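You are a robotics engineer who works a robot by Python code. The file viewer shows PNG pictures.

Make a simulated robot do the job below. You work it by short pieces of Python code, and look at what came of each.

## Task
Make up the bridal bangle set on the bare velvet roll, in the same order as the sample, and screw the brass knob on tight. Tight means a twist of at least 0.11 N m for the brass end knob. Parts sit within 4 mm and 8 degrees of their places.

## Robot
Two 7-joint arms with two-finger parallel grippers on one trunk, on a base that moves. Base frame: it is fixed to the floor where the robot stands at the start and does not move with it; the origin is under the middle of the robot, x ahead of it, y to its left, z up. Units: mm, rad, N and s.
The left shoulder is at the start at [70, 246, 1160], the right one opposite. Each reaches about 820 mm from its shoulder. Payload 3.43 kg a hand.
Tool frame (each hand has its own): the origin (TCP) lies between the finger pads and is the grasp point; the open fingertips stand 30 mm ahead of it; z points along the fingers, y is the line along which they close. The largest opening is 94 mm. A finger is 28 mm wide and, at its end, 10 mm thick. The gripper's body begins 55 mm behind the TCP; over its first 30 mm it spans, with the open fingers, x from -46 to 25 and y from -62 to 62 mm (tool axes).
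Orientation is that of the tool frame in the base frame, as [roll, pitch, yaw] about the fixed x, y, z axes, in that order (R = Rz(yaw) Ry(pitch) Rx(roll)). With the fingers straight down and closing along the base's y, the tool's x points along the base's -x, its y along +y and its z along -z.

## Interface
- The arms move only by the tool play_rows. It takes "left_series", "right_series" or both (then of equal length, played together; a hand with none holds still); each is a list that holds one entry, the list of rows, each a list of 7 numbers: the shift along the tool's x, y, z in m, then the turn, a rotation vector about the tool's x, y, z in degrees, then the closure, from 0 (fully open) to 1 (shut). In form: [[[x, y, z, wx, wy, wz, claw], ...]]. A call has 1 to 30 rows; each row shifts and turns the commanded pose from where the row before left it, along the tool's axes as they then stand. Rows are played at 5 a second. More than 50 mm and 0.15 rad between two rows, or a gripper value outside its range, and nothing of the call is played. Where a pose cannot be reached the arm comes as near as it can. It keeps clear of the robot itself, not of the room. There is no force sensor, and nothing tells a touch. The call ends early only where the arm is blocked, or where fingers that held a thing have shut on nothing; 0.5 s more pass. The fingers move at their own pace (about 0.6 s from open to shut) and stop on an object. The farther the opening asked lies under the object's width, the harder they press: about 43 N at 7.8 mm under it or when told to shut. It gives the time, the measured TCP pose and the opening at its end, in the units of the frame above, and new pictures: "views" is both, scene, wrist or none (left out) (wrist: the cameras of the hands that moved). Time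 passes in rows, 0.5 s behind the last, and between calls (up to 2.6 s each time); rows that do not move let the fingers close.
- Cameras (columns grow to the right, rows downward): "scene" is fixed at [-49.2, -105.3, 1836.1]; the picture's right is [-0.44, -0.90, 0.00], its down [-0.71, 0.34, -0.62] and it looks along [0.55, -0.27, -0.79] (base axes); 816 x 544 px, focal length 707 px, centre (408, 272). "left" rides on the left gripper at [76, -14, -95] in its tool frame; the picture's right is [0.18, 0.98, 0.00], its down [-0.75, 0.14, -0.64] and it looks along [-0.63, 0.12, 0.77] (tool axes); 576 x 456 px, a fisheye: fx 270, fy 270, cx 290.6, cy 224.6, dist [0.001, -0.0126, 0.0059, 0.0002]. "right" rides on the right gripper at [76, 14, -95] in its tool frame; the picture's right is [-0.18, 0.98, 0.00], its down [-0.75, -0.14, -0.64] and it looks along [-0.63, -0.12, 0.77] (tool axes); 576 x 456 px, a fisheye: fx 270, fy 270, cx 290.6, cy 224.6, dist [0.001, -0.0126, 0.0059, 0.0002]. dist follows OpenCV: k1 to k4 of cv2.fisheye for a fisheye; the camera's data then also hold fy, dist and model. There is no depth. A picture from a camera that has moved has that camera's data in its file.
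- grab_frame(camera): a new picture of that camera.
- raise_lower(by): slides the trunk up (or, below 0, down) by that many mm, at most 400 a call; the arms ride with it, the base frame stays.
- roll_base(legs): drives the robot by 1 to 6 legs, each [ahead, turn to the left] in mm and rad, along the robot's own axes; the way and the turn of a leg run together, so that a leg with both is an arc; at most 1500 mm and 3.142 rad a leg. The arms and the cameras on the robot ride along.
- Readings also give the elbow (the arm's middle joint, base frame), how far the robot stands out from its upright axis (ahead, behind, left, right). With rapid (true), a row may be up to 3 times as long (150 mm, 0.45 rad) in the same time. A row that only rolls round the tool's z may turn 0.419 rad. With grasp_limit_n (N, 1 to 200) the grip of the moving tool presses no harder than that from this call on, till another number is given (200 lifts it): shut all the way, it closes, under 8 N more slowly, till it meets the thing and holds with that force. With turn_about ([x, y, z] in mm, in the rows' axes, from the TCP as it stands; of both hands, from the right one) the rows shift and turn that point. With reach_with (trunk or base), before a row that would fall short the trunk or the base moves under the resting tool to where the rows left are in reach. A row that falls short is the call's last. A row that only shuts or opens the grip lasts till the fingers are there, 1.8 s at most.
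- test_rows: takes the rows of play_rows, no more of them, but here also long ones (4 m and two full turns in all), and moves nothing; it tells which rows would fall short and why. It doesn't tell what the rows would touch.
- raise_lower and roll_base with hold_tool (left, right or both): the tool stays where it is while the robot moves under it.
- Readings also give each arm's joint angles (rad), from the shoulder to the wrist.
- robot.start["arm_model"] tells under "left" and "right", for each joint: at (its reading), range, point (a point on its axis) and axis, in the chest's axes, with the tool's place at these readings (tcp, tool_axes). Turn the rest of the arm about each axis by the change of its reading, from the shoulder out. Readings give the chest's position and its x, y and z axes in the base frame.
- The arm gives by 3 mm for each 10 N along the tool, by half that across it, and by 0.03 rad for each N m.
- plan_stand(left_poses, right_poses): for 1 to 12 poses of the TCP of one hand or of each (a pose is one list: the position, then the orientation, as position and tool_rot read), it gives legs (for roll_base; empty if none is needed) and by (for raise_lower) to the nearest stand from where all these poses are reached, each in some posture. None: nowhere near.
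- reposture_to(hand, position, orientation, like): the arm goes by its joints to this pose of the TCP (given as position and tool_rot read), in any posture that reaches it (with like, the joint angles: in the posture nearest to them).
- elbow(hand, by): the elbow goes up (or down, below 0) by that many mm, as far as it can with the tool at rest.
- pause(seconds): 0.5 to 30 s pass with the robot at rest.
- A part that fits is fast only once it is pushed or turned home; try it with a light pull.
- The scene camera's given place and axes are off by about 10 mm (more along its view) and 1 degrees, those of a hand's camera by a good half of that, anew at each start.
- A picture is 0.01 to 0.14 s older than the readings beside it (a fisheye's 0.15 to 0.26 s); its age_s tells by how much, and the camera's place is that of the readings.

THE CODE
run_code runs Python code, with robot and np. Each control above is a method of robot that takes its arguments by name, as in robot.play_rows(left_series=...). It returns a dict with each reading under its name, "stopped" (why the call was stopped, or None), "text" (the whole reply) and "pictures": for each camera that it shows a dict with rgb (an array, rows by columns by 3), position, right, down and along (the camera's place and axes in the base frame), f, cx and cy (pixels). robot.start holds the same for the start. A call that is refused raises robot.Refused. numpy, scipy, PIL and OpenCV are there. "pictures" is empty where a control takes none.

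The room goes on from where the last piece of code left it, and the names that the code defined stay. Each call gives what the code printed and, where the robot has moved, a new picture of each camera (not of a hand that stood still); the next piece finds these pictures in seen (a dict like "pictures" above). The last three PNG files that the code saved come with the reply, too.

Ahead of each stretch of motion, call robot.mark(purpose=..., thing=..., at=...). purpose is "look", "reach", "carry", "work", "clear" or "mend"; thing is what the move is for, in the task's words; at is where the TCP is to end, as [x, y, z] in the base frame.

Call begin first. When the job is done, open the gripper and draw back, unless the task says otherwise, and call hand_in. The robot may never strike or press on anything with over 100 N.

Request:
begin()

```text
The code runs in /workdir/runs/start0.
time: 0.0
left_position: [562.5, 10.8, 1146.5]
left_tool_rot: [3.141, 0.0, -3.141]
left_opening: 94.1
left_joint angles: [2.431, -0.176, 0.534, 1.023, 0.298, -1.707, 1.073]
left_elbow: [274.1, 182.0, 1358.4]
right_position: [375.2, -314.3, 1042.8]
right_tool_rot: [-3.141, 0.001, 3.141]
right_opening: 94.2
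right_joint angles: [2.96, -0.33, -0.351, 2.265, 0.764, -1.021, -0.367]
right_elbow: [149.4, -162.1, 1426.0]
trunk travel left (down, up): [-740.0, 100.0]
robot x, y, heading: [-1.8, -3.7, -0.008]
stands out: [621.0, 272.0, 309.0, 376.0]
chest position: [0.6, -0.5, 1159.1]
chest axes: [[1.0, 0.0, -0.0001], [0.0, 1.0, 0.0001], [0.0001, -0.0001, 1.0]]
at 0 s; pictures: scene, right, left
```

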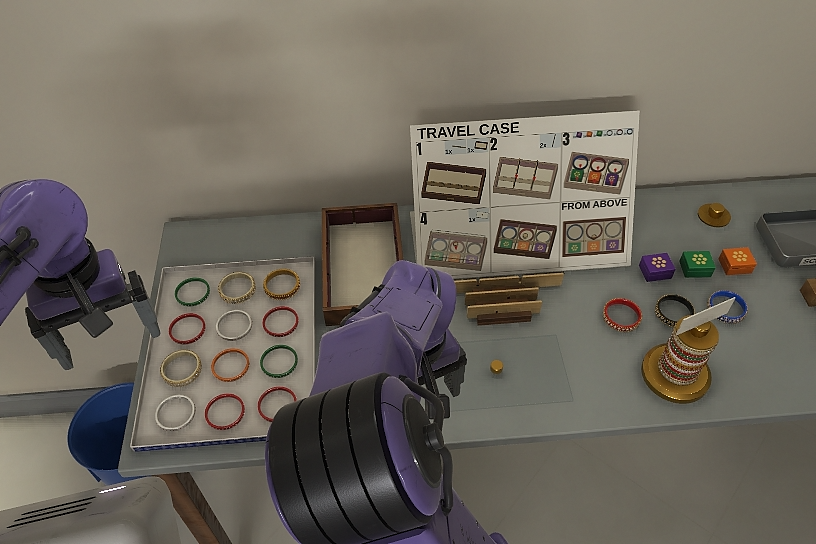

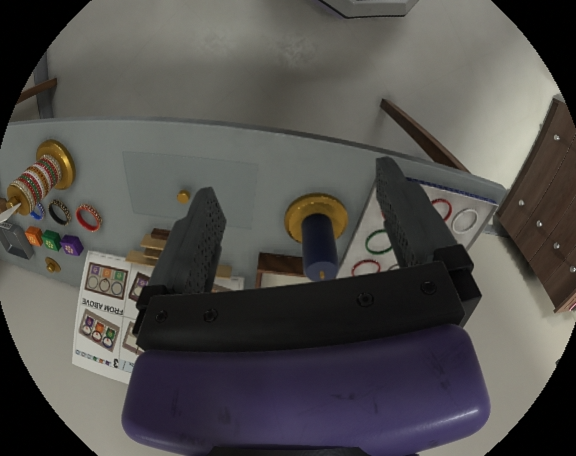

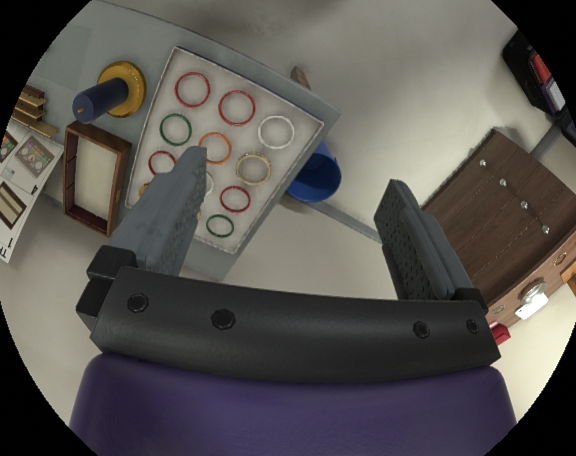

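```python
from PIL import Image
import cv2, json
S=robot.start
for k,v in S.items():
    if k not in('pictures','text'): print(k,v)
for k,p in S['pictures'].items():
    print(k,{a:b for a,b in p.items() if a!='rgb'})
def crop(p,box,s,name):
    im=Image.fromarray(p['rgb'] if isinstance(p,dict) else p).crop(box)
    im=im.resize((int(im.width*s),int(im.height*s)),Image.BICUBIC); im.save(name)
P0=S['pictures']
crop(P0['scene'],(590,270,770,420),6,'a.png')
crop(P0['scene'],(120,240,340,460),5,'b.png')
crop(P0['right'],(0,120,130,280),7,'c.png')
```

```text
stopped None
time 0.0
left_position [562.5, 10.8, 1146.5]
left_tool_rot [3.141, 0.0, -3.141]
left_opening 94.1
left_joint angles [2.431, -0.176, 0.534, 1.023, 0.298, -1.707, 1.073]
left_elbow [274.1, 182.0, 1358.4]
right_position [375.2, -314.3, 1042.8]
right_tool_rot [-3.141, 0.001, 3.141]
right_opening 94.2
right_joint angles [2.96, -0.33, -0.351, 2.265, 0.764, -1.021, -0.367]
right_elbow [149.4, -162.1, 1426.0]
trunk travel left (down, up) [-740.0, 100.0]
robot x, y, heading [-1.8, -3.7, -0.008]
stands out [621.0, 272.0, 309.0, 376.0]
chest position [0.6, -0.5, 1159.1]
chest axes [[1.0, 0.0, -0.0001], [0.0, 1.0, 0.0001], [0.0001, -0.0001, 1.0]]
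arm_model {'left': {'at': [2.43107, -0.17663, 0.53407, 1.02311, 0.2988, -1.70658, 1.07338], 'range': [[-1.15192, 2.96706], [-0.40143, 2.56563], [-2.56563, 2.56563], [0.03491, 2.51327], [-2.86234, 2.86234], [-2.86234, 2.86234], [-3.00197, 3.00197]], 'point': [[69.8, 177.2, 0.1], [69.8, 246.4, 0.1], [125.6, 231.1, 64.9], [273.3, 180.6, 197.5], [370.5, 128.3, 210.2], [561.9, 10.2, 176.5], [561.9, 10.2, 121.5]], 'axis': [[0.0, -1.0, 0.0001], [-0.7581, 0.0, 0.6521], [-0.6419, 0.1757, -0.7464], [0.4846, 0.8473, -0.2173], [-0.8416, 0.5193, 0.1484], [-0.7611, -0.4132, 0.5], [-0.0003, 0.0001, 1.0]], 'slides': [False, False, False, False, False, False, False], 'tcp': [561.9, 10.2, -13.5], 'tool_axes': [[-1.0, -0.0001, -0.0003], [-0.0001, 1.0, -0.0001], [0.0003, -0.0001, -1.0]]}, 'right': {'at': [2.95973, -0.33057, -0.35011, 2.26596, 0.76445, -1.02014, -0.366], 'range': [[-1.15192, 2.96706], [-0.40143, 2.56563], [-2.56563, 2.56563], [0.03491, 2.51327], [-2.86234, 2.86234], [-2.86234, 2.86234], [-3.00197, 3.00197]], 'point': [[69.8, -177.0, 0.1], [69.8, -246.2, 0.1], [84.7, -218.0, 80.9], [147.3, -161.8, 267.7], [235.0, -209.5, 219.0], [375.0, -313.5, 73.0], [375.0, -313.5, 18.0]], 'axis': [[0.0, -1.0, 0.0001], [0.9835, 0.0, -0.1807], [0.1709, 0.3246, 0.9303], [0.2824, 0.8885, -0.3618], [0.6155, -0.4571, -0.642], [-0.3096, -0.8087, -0.5001], [0.0005, -0.0003, -1.0]], 'slides': [False, False, False, False, False, False, False], 'tcp': [375.1, -313.6, -117.0], 'tool_axes': [[-1.0, -0.0001, -0.0005], [-0.0001, 1.0, -0.0003], [0.0005, -0.0003, -1.0]]}}
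scene {'position': array([ -49.2, -105.3, 1836.1]), 'right': array([-0.4381, -0.8989,  0.    ]), 'down': array([-0.7072,  0.3446, -0.6173]), 'along': array([ 0.5549, -0.2704, -0.7867]), 'f': 707.4, 'cx': 408.0, 'cy': 272.0, 'age_s': 0.082}
right {'position': array([ 299.1, -298.8, 1136.4]), 'right': array([1.835e-01, 9.830e-01, 6.000e-04]), 'down': array([ 0.7529, -0.1409,  0.6429]), 'along': array([ 0.632 , -0.1176, -0.7659]), 'f': 270.0, 'cx': 290.6, 'cy': 224.6, 'fy': 270.0, 'dist': array([ 0.001 , -0.0126,  0.0059,  0.0002]), 'model': 'fisheye', 'age_s': 0.214}
left {'position': array([ 487.2,   -3.6, 1242.2]), 'right': array([-1.845e-01,  9.828e-01,  1.000e-04]), 'down': array([0.7537, 0.1414, 0.6418]), 'along': array([ 0.6308,  0.1184, -0.7668]), 'f': 270.0, 'cx': 290.6, 'cy': 224.6, 'fy': 270.0, 'dist': array([ 0.001 , -0.0126,  0.0059,  0.0002]), 'model': 'fisheye', 'age_s': 0.236}
at 0 s; pictures: a.png, b.png, c.png
```

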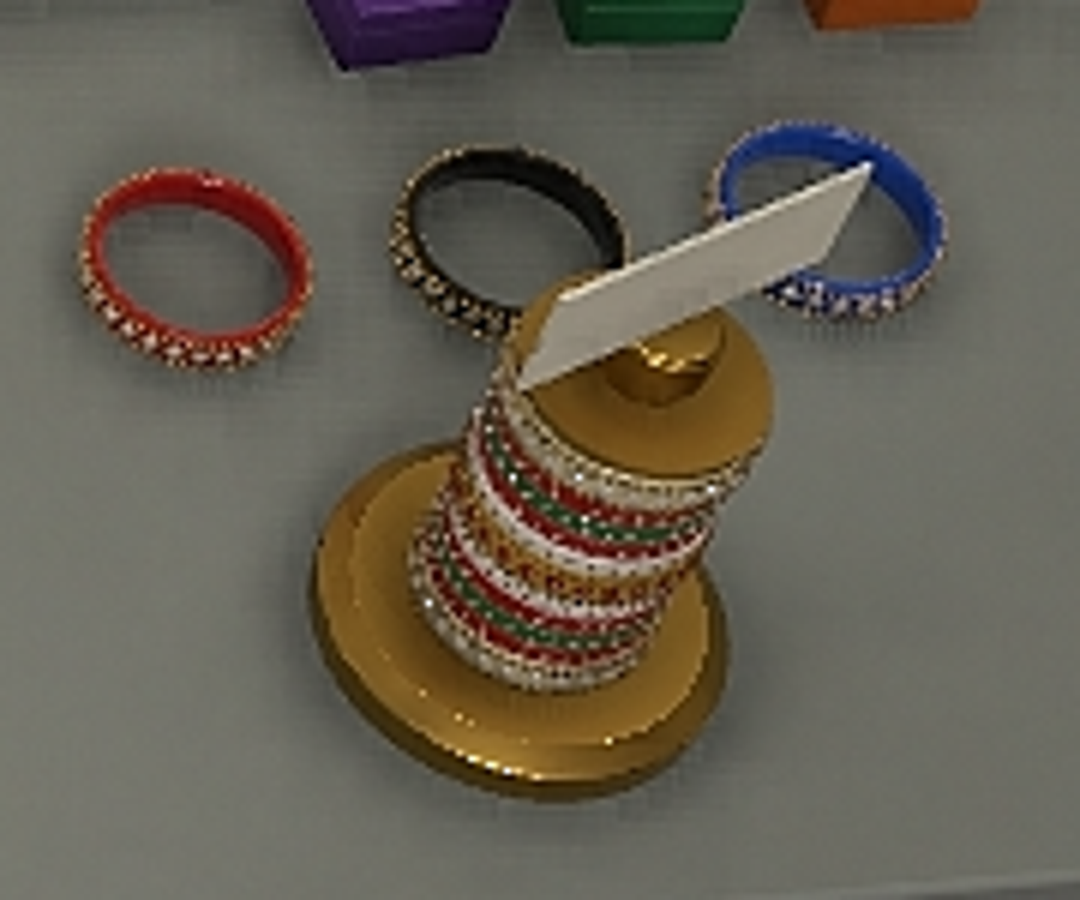

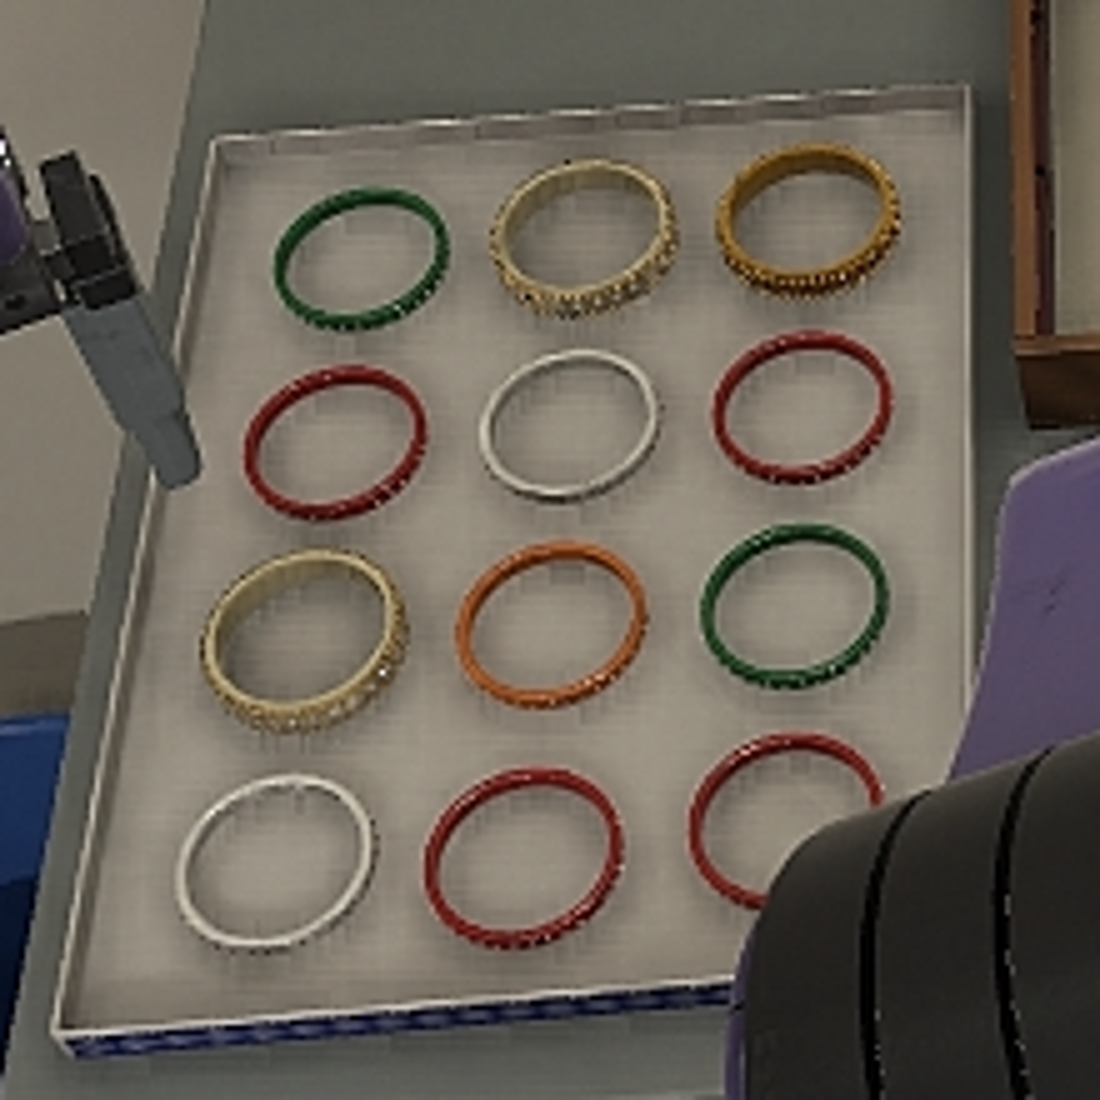

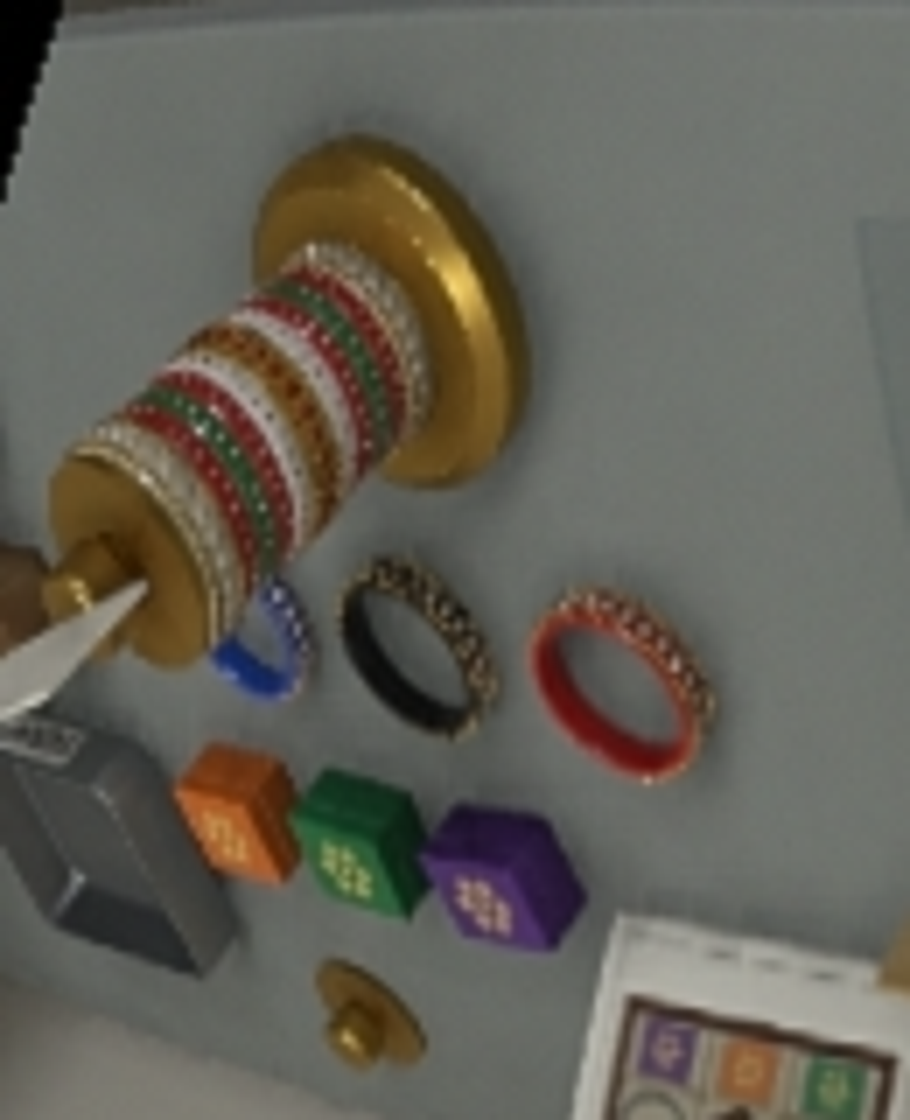

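```python
from scipy.spatial.transform import Rotation as Rot
from scipy.optimize import least_squares
def ray(p,u,v):
    x=(u-p['cx'])/p['f']; y=(v-p['cy'])/p.get('fy',p['f'])
    if p.get('model')=='fisheye':
        td=np.hypot(x,y); t=td; k=p['dist']
        for _ in range(20):
            t=td/(1+k[0]*t**2+k[1]*t**4+k[2]*t**6+k[3]*t**8)
        d=np.array([x/td*np.sin(t),y/td*np.sin(t),np.cos(t)]) if td>1e-9 else np.array([0,0,1.])
    else: d=np.array([x,y,1.])
    d=d[0]*np.array(p['right'])+d[1]*np.array(p['down'])+d[2]*np.array(p['along'])
    return np.array(p['position'],float),d/np.linalg.norm(d)
def proj(p,X):
    X=np.atleast_2d(X)-np.array(p['position'])
    x=X@p['right'];y=X@p['down'];z=X@p['along']
    if p.get('model')=='fisheye':
        r=np.hypot(x,y);t=np.arctan2(r,z);k=p['dist']
        td=t*(1+k[0]*t**2+k[1]*t**4+k[2]*t**6+k[3]*t**8)
        return np.c_[p['cx']+p['f']*td*x/r,p['cy']+p['fy']*td*y/r]
    return np.c_[p['cx']+p['f']*x/z,p['cy']+p['f']*y/z]
def onz(p,u,v,z):
    o,d=ray(p,u,v); return o+d*(z-o[2])/d[2]
def tri(obs):
    A=np.zeros((3,3));b=np.zeros(3);rs=[ray(*o) for o in obs]
    for o,d in rs:
        M=np.eye(3)-np.outer(d,d);A+=M;b+=M@o
    X=np.linalg.solve(A,b)
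    return X.round(1),[round(np.linalg.norm(np.cross(X-o,d)),1) for o,d in rs]
crop(P0['left'],(50,30,350,270),4,'a.png')
crop(P0['right'],(260,150,520,310),5,'b.png')
crop(P0['scene'],(660,170,816,290),6,'c.png')
```

```text
at 0 s; pictures: a.png, b.png, c.png
```

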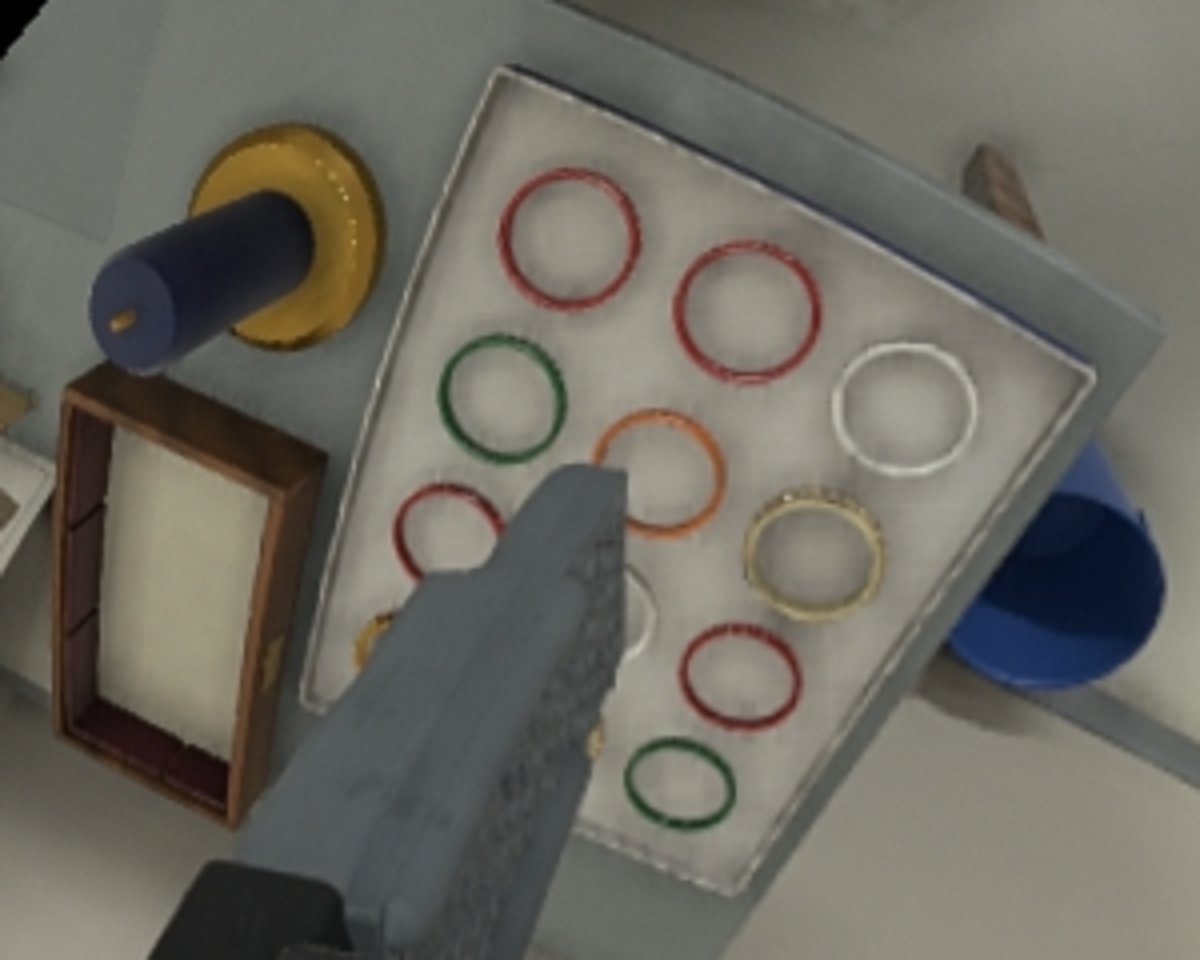

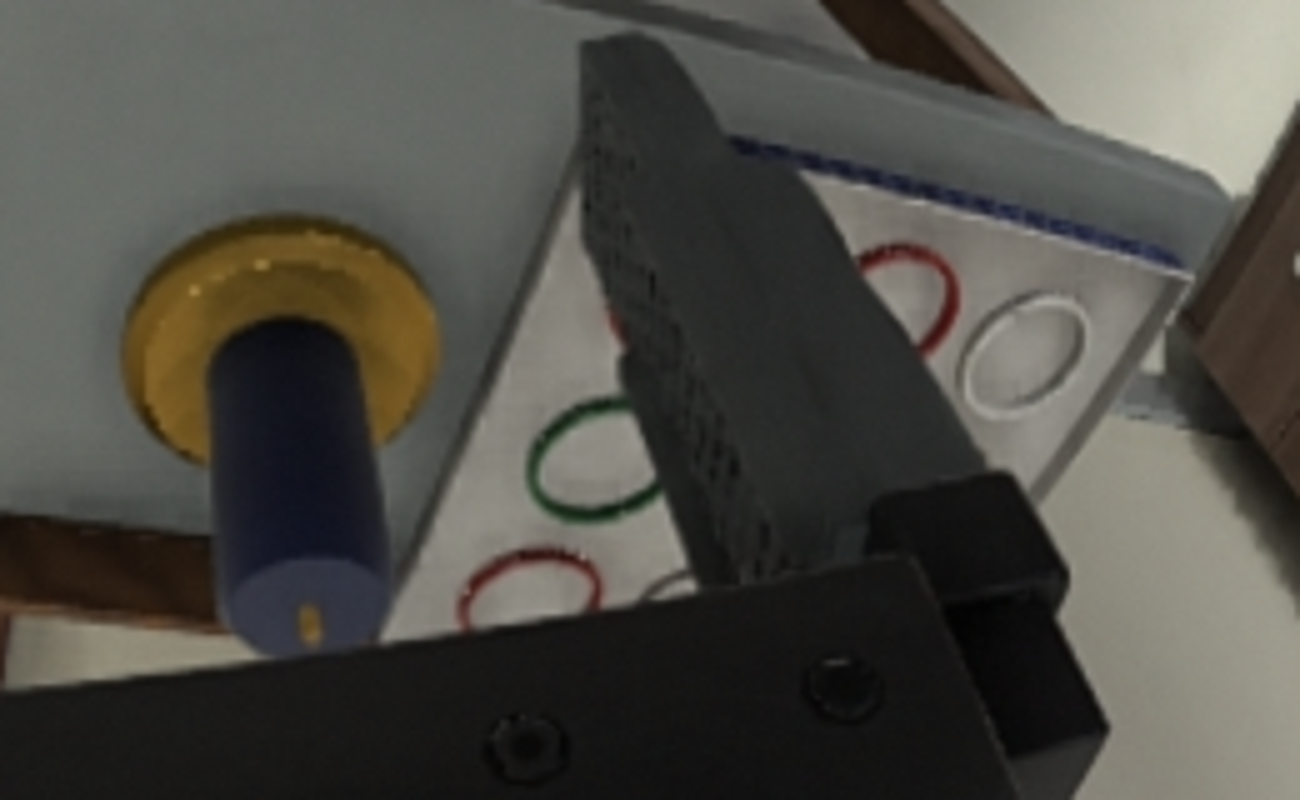

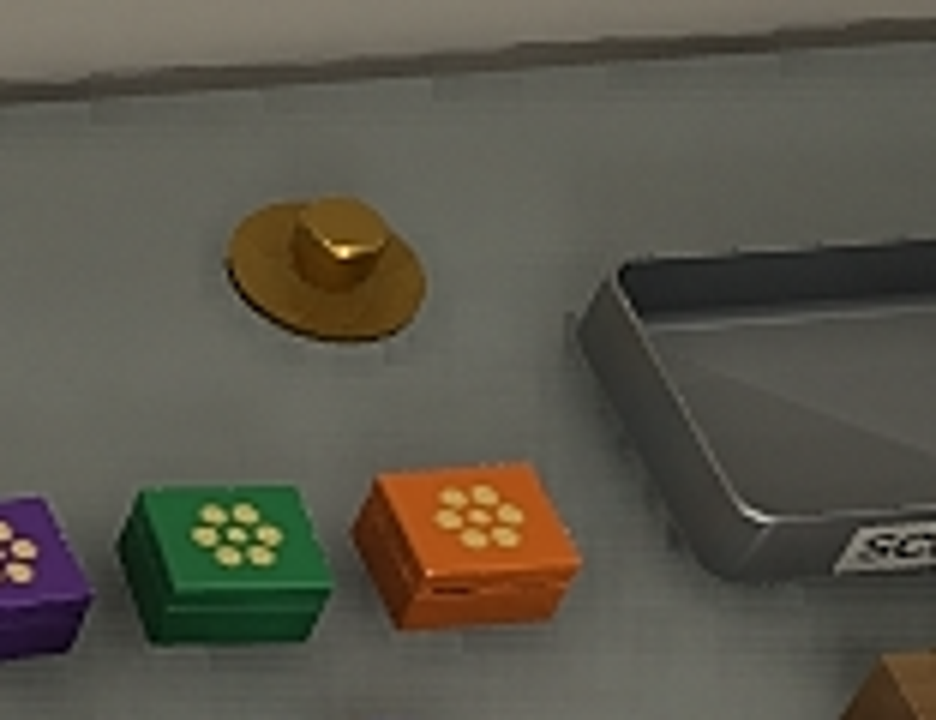

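```python
sc,L,R=P0['scene'],P0['left'],P0['right']
def c2(u,v,box,s): return ((u+.5)/s+box[0]-.5,(v+.5)/s+box[1]-.5)
l=lambda u,v:(L,*c2(u,v,(50,30),4)); r=lambda u,v:(R,*c2(u,v,(260,150),5)); s=lambda u,v:(sc,*c2(u,v,(120,240),5))
print('white',tri([l(905,408),r(1025,355),s(277,862)]),tri([l(905,408),r(1025,355)]),tri([l(905,408),s(277,862)]))
print('green',tri([l(503,399),r(603,459),s(795,606)]),tri([l(503,399),r(603,459)]))
print('red',tri([l(748,311),s(524,858)]))
print('green2',tri([l(680,783),s(362,259)]))
print('tray corner',tri([l(1095,375),r(1188,275),s(55,1030)]))
print('tray corner',tri([l(735,892),s(213,137)]),tri([l(303,700),s(970,87)]))
print('roll top',tri([l(132,314),r(307,608)]),'stud',tri([l(116,324),r(311,638)]))
print('roll base',tri([l(286,236),r(281,345)]))
r2=lambda u,v:(R,*c2(u,v,(0,120),7))
print('knob top',tri([r2(350,1040),(sc,*c2(342,228,(660,170),6))]),'disc',tri([r2(372,1012),(sc,*c2(326,268,(660,170),6))]))
print('red kada',tri([r2(618,685),(sc,*c2(197,262,(590,270),6))]))
print('sample knob',tri([r2(70,590),(sc,*c2(675,330,(590,270),6))]),'disc',tri([r2(128,555),(sc,*c2(645,372,(590,270),6))]))
print('orange box',tri([r2(222,838),(sc,*c2(480,516,(660,170),6))]))
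```

```text
white (array([653.7,   4.6, 750.8]), [np.float64(15.3), np.float64(15.3), np.float64(30.1)]) (array([665.2,   2.5, 761.7]), [np.float64(0.7), np.float64(0.7)]) (array([729.9,  14.5, 577.5]), [np.float64(11.1), np.float64(11.1)])
green (array([ 666.1, -189.2,  761.7]), [np.float64(18.5), np.float64(12.8), np.float64(30.9)]) (array([ 682. , -191.2,  766.4]), [np.float64(2.3), np.float64(2.3)])
red (array([651.3, -78.4, 653.6]), [np.float64(16.4), np.float64(16.4)])
green2 (array([813.4, -82.8, 839.3]), [np.float64(25.5), np.float64(25.5)])
tray corner (array([624.2,  88.3, 748.6]), [np.float64(12.0), np.float64(16.5), np.float64(27.8)])
tray corner (array([787.8, -48. , 940.3]), [np.float64(19.7), np.float64(19.7)]) (array([ 843.5, -322.6,  780.1]), [np.float64(27.2), np.float64(27.2)])
roll top (array([ 600.4, -312. ,  889.1]), [np.float64(3.2), np.float64(3.2)]) stud (array([ 600.7, -311.8,  900.1]), [np.float64(3.3), np.float64(3.3)])
roll base (array([ 600.5, -310.9,  767.9]), [np.float64(2.6), np.float64(2.6)])
knob top (array([  609.2, -1124.9,   764.5]), [np.float64(27.5), np.float64(27.5)]) disc (array([  609.7, -1125.3,   745.1]), [np.float64(29.0), np.float64(29.0)])
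red kada (array([ 483.6, -799.3,  748.2]), [np.float64(26.7), np.float64(26.7)])
sample knob (array([ 342.2, -824.5,  879.5]), [np.float64(22.1), np.float64(22.1)]) disc (array([ 346. , -826.2,  855.6]), [np.float64(23.9), np.float64(23.9)])
orange box (array([  487.5, -1078.9,   768.6]), [np.float64(28.1), np.float64(28.1)])
at 0 s; pictures: none, as the robot has not moved
```

```python
def adj(p,w,t):
    q=dict(p);Rm=Rot.from_rotvec(w).as_matrix()
    for k in('right','down','along'): q[k]=Rm@np.array(p[k])
    q['position']=np.array(p['position'])+t; return q
pts=[(onz(*l(905,408),763),s(277,862)),(onz(*l(503,399),763),s(795,606)),(onz(*l(748,311),763),s(524,858)),(onz(*l(680,783),763),s(362,259)),
(onz(*l(741,677),763),s(336,442)),(onz(*l(303,700),773),s(970,87)),
(onz(*r2(618,685),765),(sc,*c2(197,266,(590,270),6))),(onz(*r2(372,1012),761),(sc,*c2(326,268,(660,170),6))),(onz(R,122.5,151,760),(sc,572,402)),(onz(R,183,197,775),(sc,497,364))]
def res(x):
    q=adj(sc,x[:3],x[3:])
    return np.r_[np.concatenate([proj(q,X)[0]-o[1:] for X,o in pts]),x[:3]/0.02,x[3:]/10]
f=least_squares(res,np.zeros(6));print(f.x,res(f.x).round(1))
scx=f.x; scc=adj(sc,scx[:3],scx[3:])
def top(p,z,x0,x1,y0,y1,res_,name=None,grid=100):
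    xs=np.arange(x1,x0,-res_);ys=np.arange(y1,y0,-res_)
    Y,X=np.meshgrid(ys,xs);uv=proj(p,np.c_[X.ravel(),Y.ravel(),np.full(X.size,z)]).astype(np.float32)
    im=cv2.remap(p['rgb'],uv[:,0].reshape(X.shape),uv[:,1].reshape(X.shape),cv2.INTER_CUBIC).copy()
    if grid:
        for x in np.arange(np.ceil(x0/grid)*grid,x1,grid):
            r_=int((x1-x)/res_);cv2.putText(im,str(int(x)),(2,r_),0,.4,(255,255,0),1)
            for y in np.arange(np.ceil(y0/grid)*grid,y1,grid):
                c_=int((y1-y)/res_);cv2.drawMarker(im,(c_,r_),(0,255,255),0,5)
        for y in np.arange(np.ceil(y0/grid)*grid,y1,grid):
            cv2.putText(im,str(int(y)),(int((y1-y)/res_),12),0,.4,(255,255,0),1)
    if name: Image.fromarray(im).save(name)
    return im
top(scc,760,-100,1100,-1400,300,1.4,'a.png')
top(L,763,500,1000,-500,150,.6,'b.png')
top(R,760,200,800,-1000,100,1,'c.png')
for uv in [(320,0),(345,17),(405,15),(420,0)]: print([onz(R,*uv,z).round() for z in (50,200,300)])
```

```text
[ 9.15611641e-03 -4.68134147e-02  1.11618847e-02  6.69896429e+00
 -2.51969764e+01 -3.03221888e+01] [-2.1  2.2  2.2  0.2 -0.2  2.1  1.  -1.6 -0.  -0.5  3.3 -3.  -0.8 -0.3
 -1.8  0.8  0.1 -1.9 -1.1  1.5  0.5 -2.3  0.6  0.7 -2.5 -3. ]
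[array([ 169., -165.,   50.]), array([ 187., -184.,  200.]), array([ 199., -196.,  300.])]
[array([248., -84.,  50.]), array([ 255., -114.,  200.]), array([ 260., -134.,  300.])]
[array([245., 158.,  50.]), array([253.,  95., 200.]), array([258.,  53., 300.])]
[array([176., 232.,  50.]), array([193., 159., 200.]), array([205., 110., 300.])]
at 0 s; pictures: a.png, b.png, c.png
```

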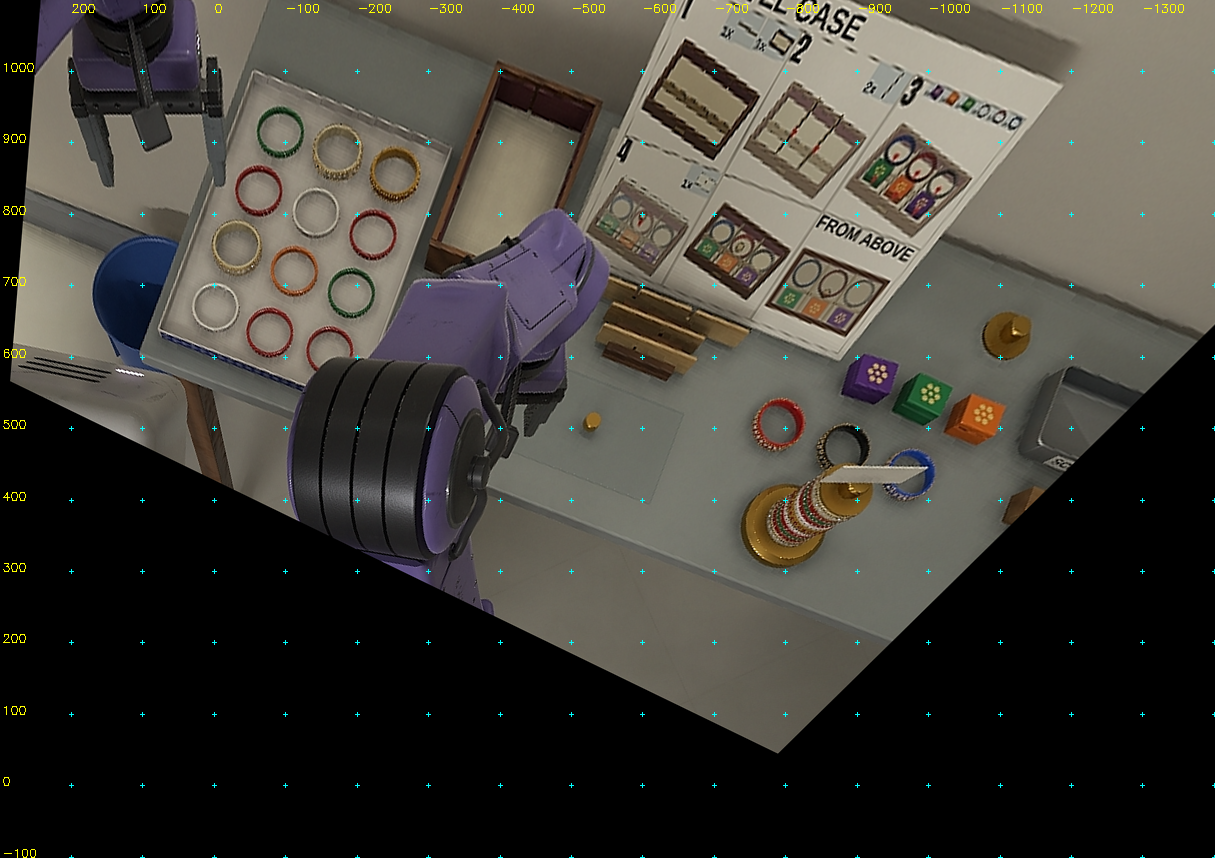

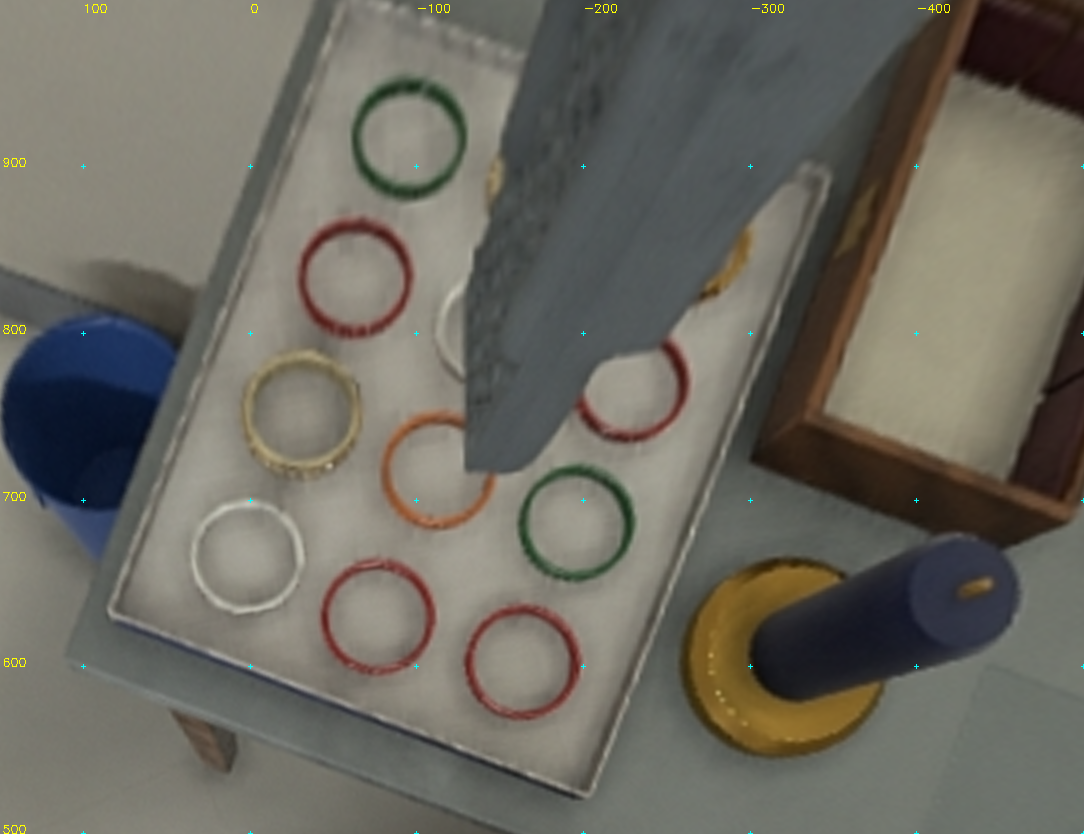

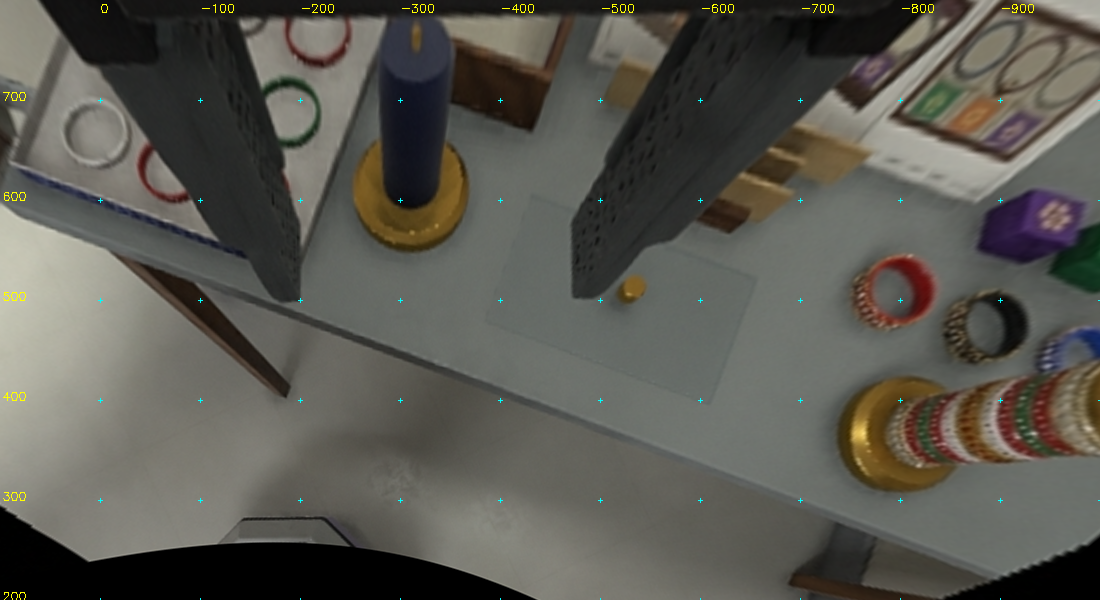

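```python
AM=S['arm_model']
def fk(h,q):
    m=AM[h];T=np.eye(4);pts=[]
    for i in range(7):
        a=np.array(m['axis'][i]);a=a/np.linalg.norm(a);p=np.array(m['point'][i])
        pts.append(T[:3,:3]@p+T[:3,3])
        Rm=cv2.Rodrigues(a*(q[i]-m['at'][i]))[0]
        Ti=np.eye(4);Ti[:3,:3]=Rm;Ti[:3,3]=p-Rm@p;T=T@Ti
    return T[:3,:3]@np.array(m['tcp'])+T[:3,3],T[:3,:3]@np.array(m['tool_axes']).T,np.array(pts)
def ik(h,p,Rm,q0,w=1.0):
    rg=np.array(AM[h]['range']);q0=np.clip(q0,rg[:,0]+.031,rg[:,1]-.031)
    def f(q):
        a,b,_=fk(h,q);return np.r_[a-p,300*cv2.Rodrigues(b@Rm.T)[0].ravel(),w*(q-q0)]
    r_=least_squares(f,q0,bounds=(rg[:,0]+.03,rg[:,1]-.03),max_nfev=60)
    return r_.x,np.linalg.norm(r_.fun[:6])
def Rz(a): return Rot.from_euler('z',a).as_matrix()
def tilt(head,th):
    # fingers lean toward heading by th from straight down, camera (tool x) on top
    h=np.array([np.cos(head),np.sin(head),0]);up=np.array([0,0,1.])
    z=h*np.sin(th)-up*np.cos(th);x=h*np.cos(th)+up*np.sin(th)
    return np.c_[x,np.cross(z,x),z]
TA=np.radians(-20.8);N=Rz(TA)[:,0];TT=Rz(TA)[:,1]
B={'W1':(666,1),'R1':(630,-77),'R2':(602,-164),'K1':(752,-32),'O':(718,-113),'G1':(686,-196),'R3':(833,-63),'W2':(803,-144),'R4':(770,-227),'G2':(917,-95),'K2':(887,-175),'GD':(857,-258)}
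ROLL=np.array([600.5,-311.5])
for k,v in B.items(): print(k,(np.array(v)@N[:2]).round(),(np.array(v)@TT[:2]).round())
def tochest(p,Rm,st):
    Rb=Rz(st[2]);return Rb.T@(np.array(p)-[st[0],st[1],st[3]]),Rb.T@Rm
rng=np.random.default_rng(0)
st=(*(N*230+TT*0)[:2],TA,1160)
p,Rm=tochest([718,-113,790],tilt(TA-np.pi/4,np.pi/4),st)
rg=np.array(AM['left']['range'])
q,e=ik('left',p,Rm,np.array(AM['left']['at']));print(q.round(2),round(e,1),fk('left',q)[2][3].round())
for i in range(25):
    q,e=ik('left',p,Rm,rng.uniform(rg[:,0],rg[:,1]))
    if e<1: print(q.round(2),round(e,1),fk('left',q)[2][3].round())
crop(sc,(0,170,180,380),5,'a.png')
crop(L,(70,130,250,320),5,'b.png')
```

```text
W1 622.0 237.0
R1 616.0 152.0
R2 621.0 60.0
K1 714.0 237.0
O 711.0 149.0
G1 711.0 60.0
R3 801.0 237.0
W2 802.0 151.0
R4 800.0 61.0
G2 891.0 237.0
K2 891.0 151.0
GD 893.0 63.0
[ 1.65  0.89  0.73  1.98 -0.07  0.34  1.43] 0.0 [268. 459.  -6.]
[ 1.19  1.06  1.27  1.98 -2.47 -0.43 -2.32] 0.0 [221. 485. -69.]
[ 0.9   1.08  1.61  1.98 -2.32 -0.52 -2.55] 0.0 [ 198.  487. -101.]
[ 1.9   0.59  0.37  1.98 -0.71  0.45  2.31] 0.0 [312. 398.  53.]
[ 1.63  0.91  0.75  1.98 -0.03  0.34  1.37] 0.0 [265. 462. -10.]
[ 0.12  0.81  2.54  1.98  0.57  0.9  -0.35] 0.0 [ 119.  445. -207.]
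[ 1.82  0.72  0.49  1.98  2.83 -0.38 -0.93] 0.0 [296. 426.  32.]
[1.54 0.96 0.86 1.98 0.13 0.35 1.15] 0.0 [255. 470. -25.]
[ 1.92  0.54  0.33  1.98 -0.77  0.49  2.4 ] 0.0 [318. 387.  61.]
[1.61 0.92 0.78 1.98 0.01 0.34 1.32] 0.0 [263. 464. -13.]
[ 0.12  0.81  2.54  1.98  0.57  0.9  -0.35] 0.0 [ 119.  445. -207.]
[1.49 0.98 0.92 1.98 0.19 0.36 1.05] 0.0 [249. 473. -32.]
[ 2.   -0.2  -0.1   1.98  2.64 -1.03  0.48] 0.0 [340. 191.  93.]
[ 0.12  0.81  2.54  1.98  0.57  0.9  -0.35] 0.0 [ 119.  445. -207.]
[ 1.62  0.91  0.77  1.98 -0.01  0.34  1.34] 0.0 [264. 463. -12.]
[ 0.2   0.89  2.42  1.98 -2.12 -0.83 -2.96] 0.0 [ 132.  458. -190.]
[ 1.89  0.61  0.39  1.98 -0.68  0.44  2.27] 0.0 [310. 403.  50.]
at 0 s; pictures: a.png, b.png
```

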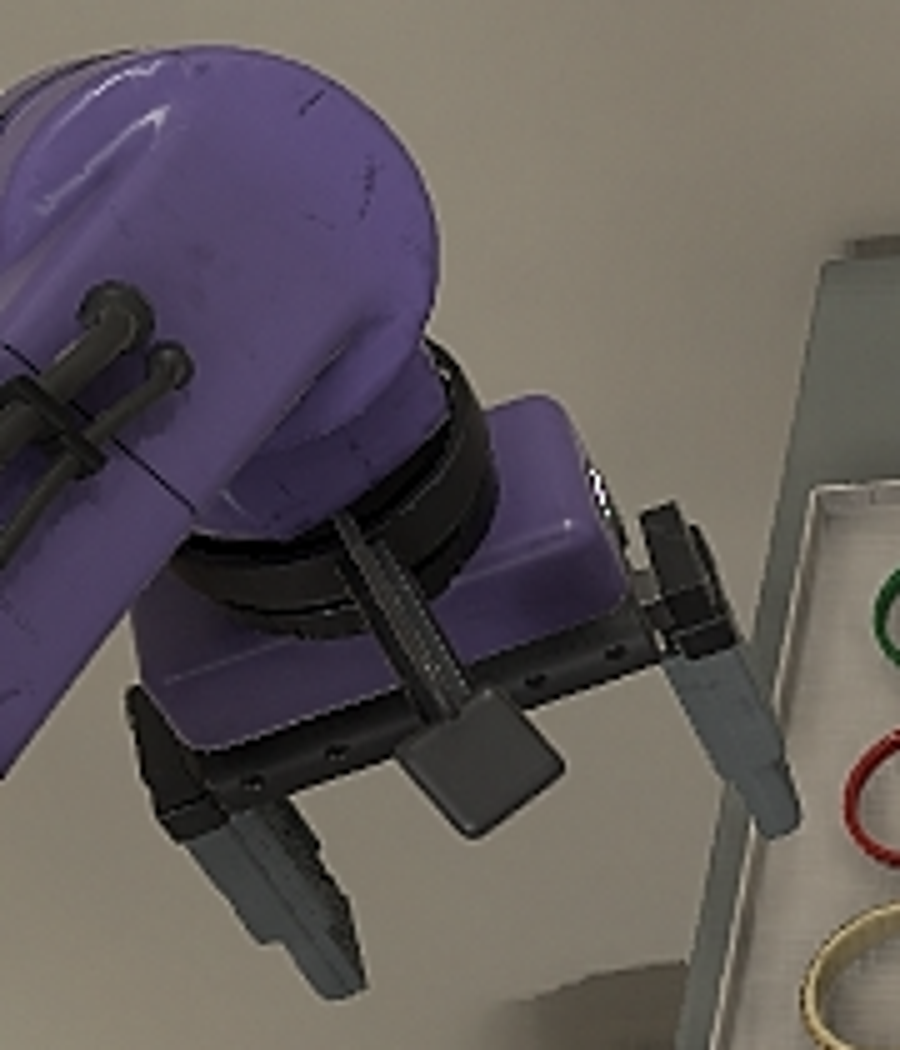

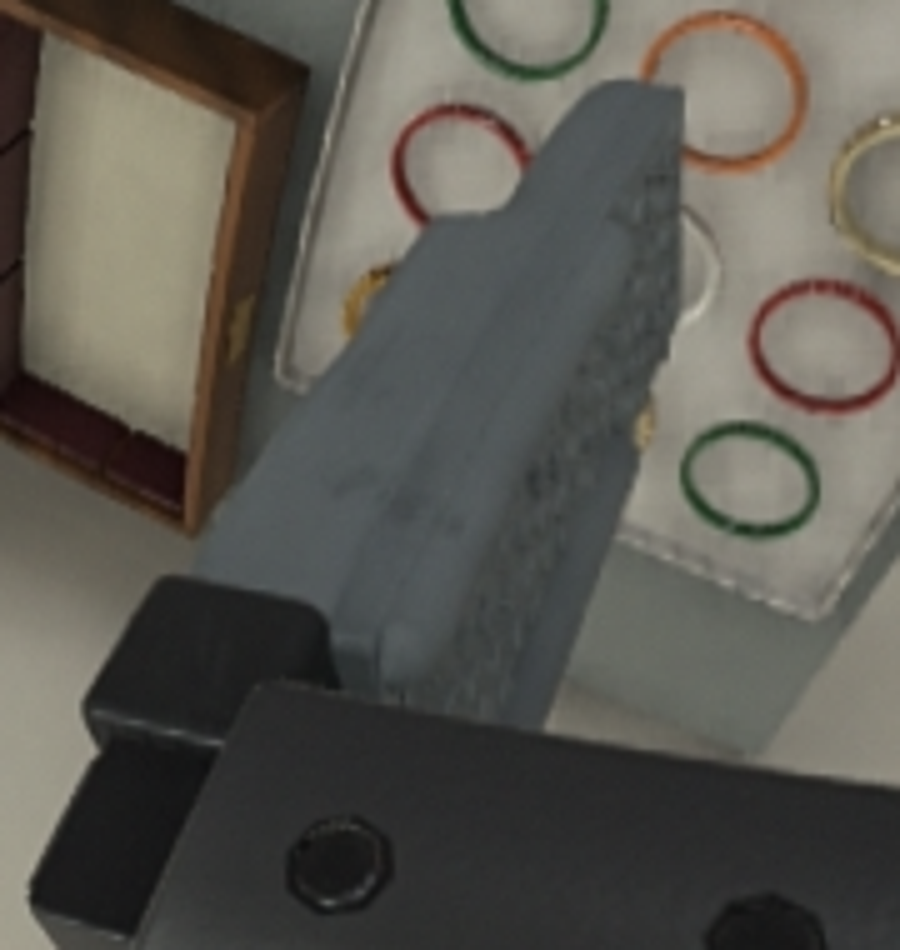

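```python
def pose(r_,h): return np.array(r_[h+'_position'],float),Rot.from_euler('xyz',r_[h+'_tool_rot']).as_matrix()
def intool(p,pos,Rm):
    q=dict(p);q['position']=Rm.T@(np.array(p['position'])-pos)
    for k in('right','down','along'): q[k]=Rm.T@np.array(p[k])
    return q
Lt=intool(L,*pose(S,'left'));Rt=intool(R,*pose(S,'right'))
print({k:Lt[k] for k in('position','right','down','along')});print({k:Rt[k] for k in('position','right','down','along')})
def yplane(p,y,res_=.2):
    xs=np.arange(-30,30,res_);zs=np.arange(45,-60,-res_);X,Z=np.meshgrid(xs,zs)
    uv=proj(p,np.c_[X.ravel(),np.full(X.size,y),Z.ravel()]).astype(np.float32)
    im=cv2.remap(p['rgb'],uv[:,0].reshape(X.shape),uv[:,1].reshape(X.shape),cv2.INTER_CUBIC)
    im=np.clip(im*1.7,0,255).astype(np.uint8)
    for x in range(-20,30,10):
        for z in range(-50,45,10): cv2.drawMarker(im,(int((x+30)/res_),int((45-z)/res_)),(255,0,0) if x==0 and z==0 else (0,255,255),0,5)
    return im
Image.fromarray(np.hstack([yplane(Lt,-47),yplane(Lt,47),yplane(Rt,-47),yplane(Rt,47)])).save('a.png')
def bright(p,g=1.8): return np.clip(p['rgb']*g,0,255).astype(np.uint8)
crop(bright(L),(150,130,480,320),4,'b.png');crop(bright(R),(150,130,480,320),4,'c.png')
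```

```text
{'position': array([ 75.30852099, -14.29865119, -95.70849095]), 'right': array([1.83917508e-01, 9.82909059e-01, 4.82524633e-04]), 'down': array([-0.75378367,  0.14133363, -0.64171635]), 'along': array([-0.63087006,  0.11757167,  0.76686981])}
{'position': array([ 76.01553473,  15.39937618, -93.68520531]), 'right': array([-0.1829179 ,  0.98310816, -0.00099973]), 'down': array([-0.7536259 , -0.14083431, -0.64206334]), 'along': array([-0.63130337, -0.11677111,  0.76660103])}
at 0 s; pictures: a.png, b.png, c.png
```

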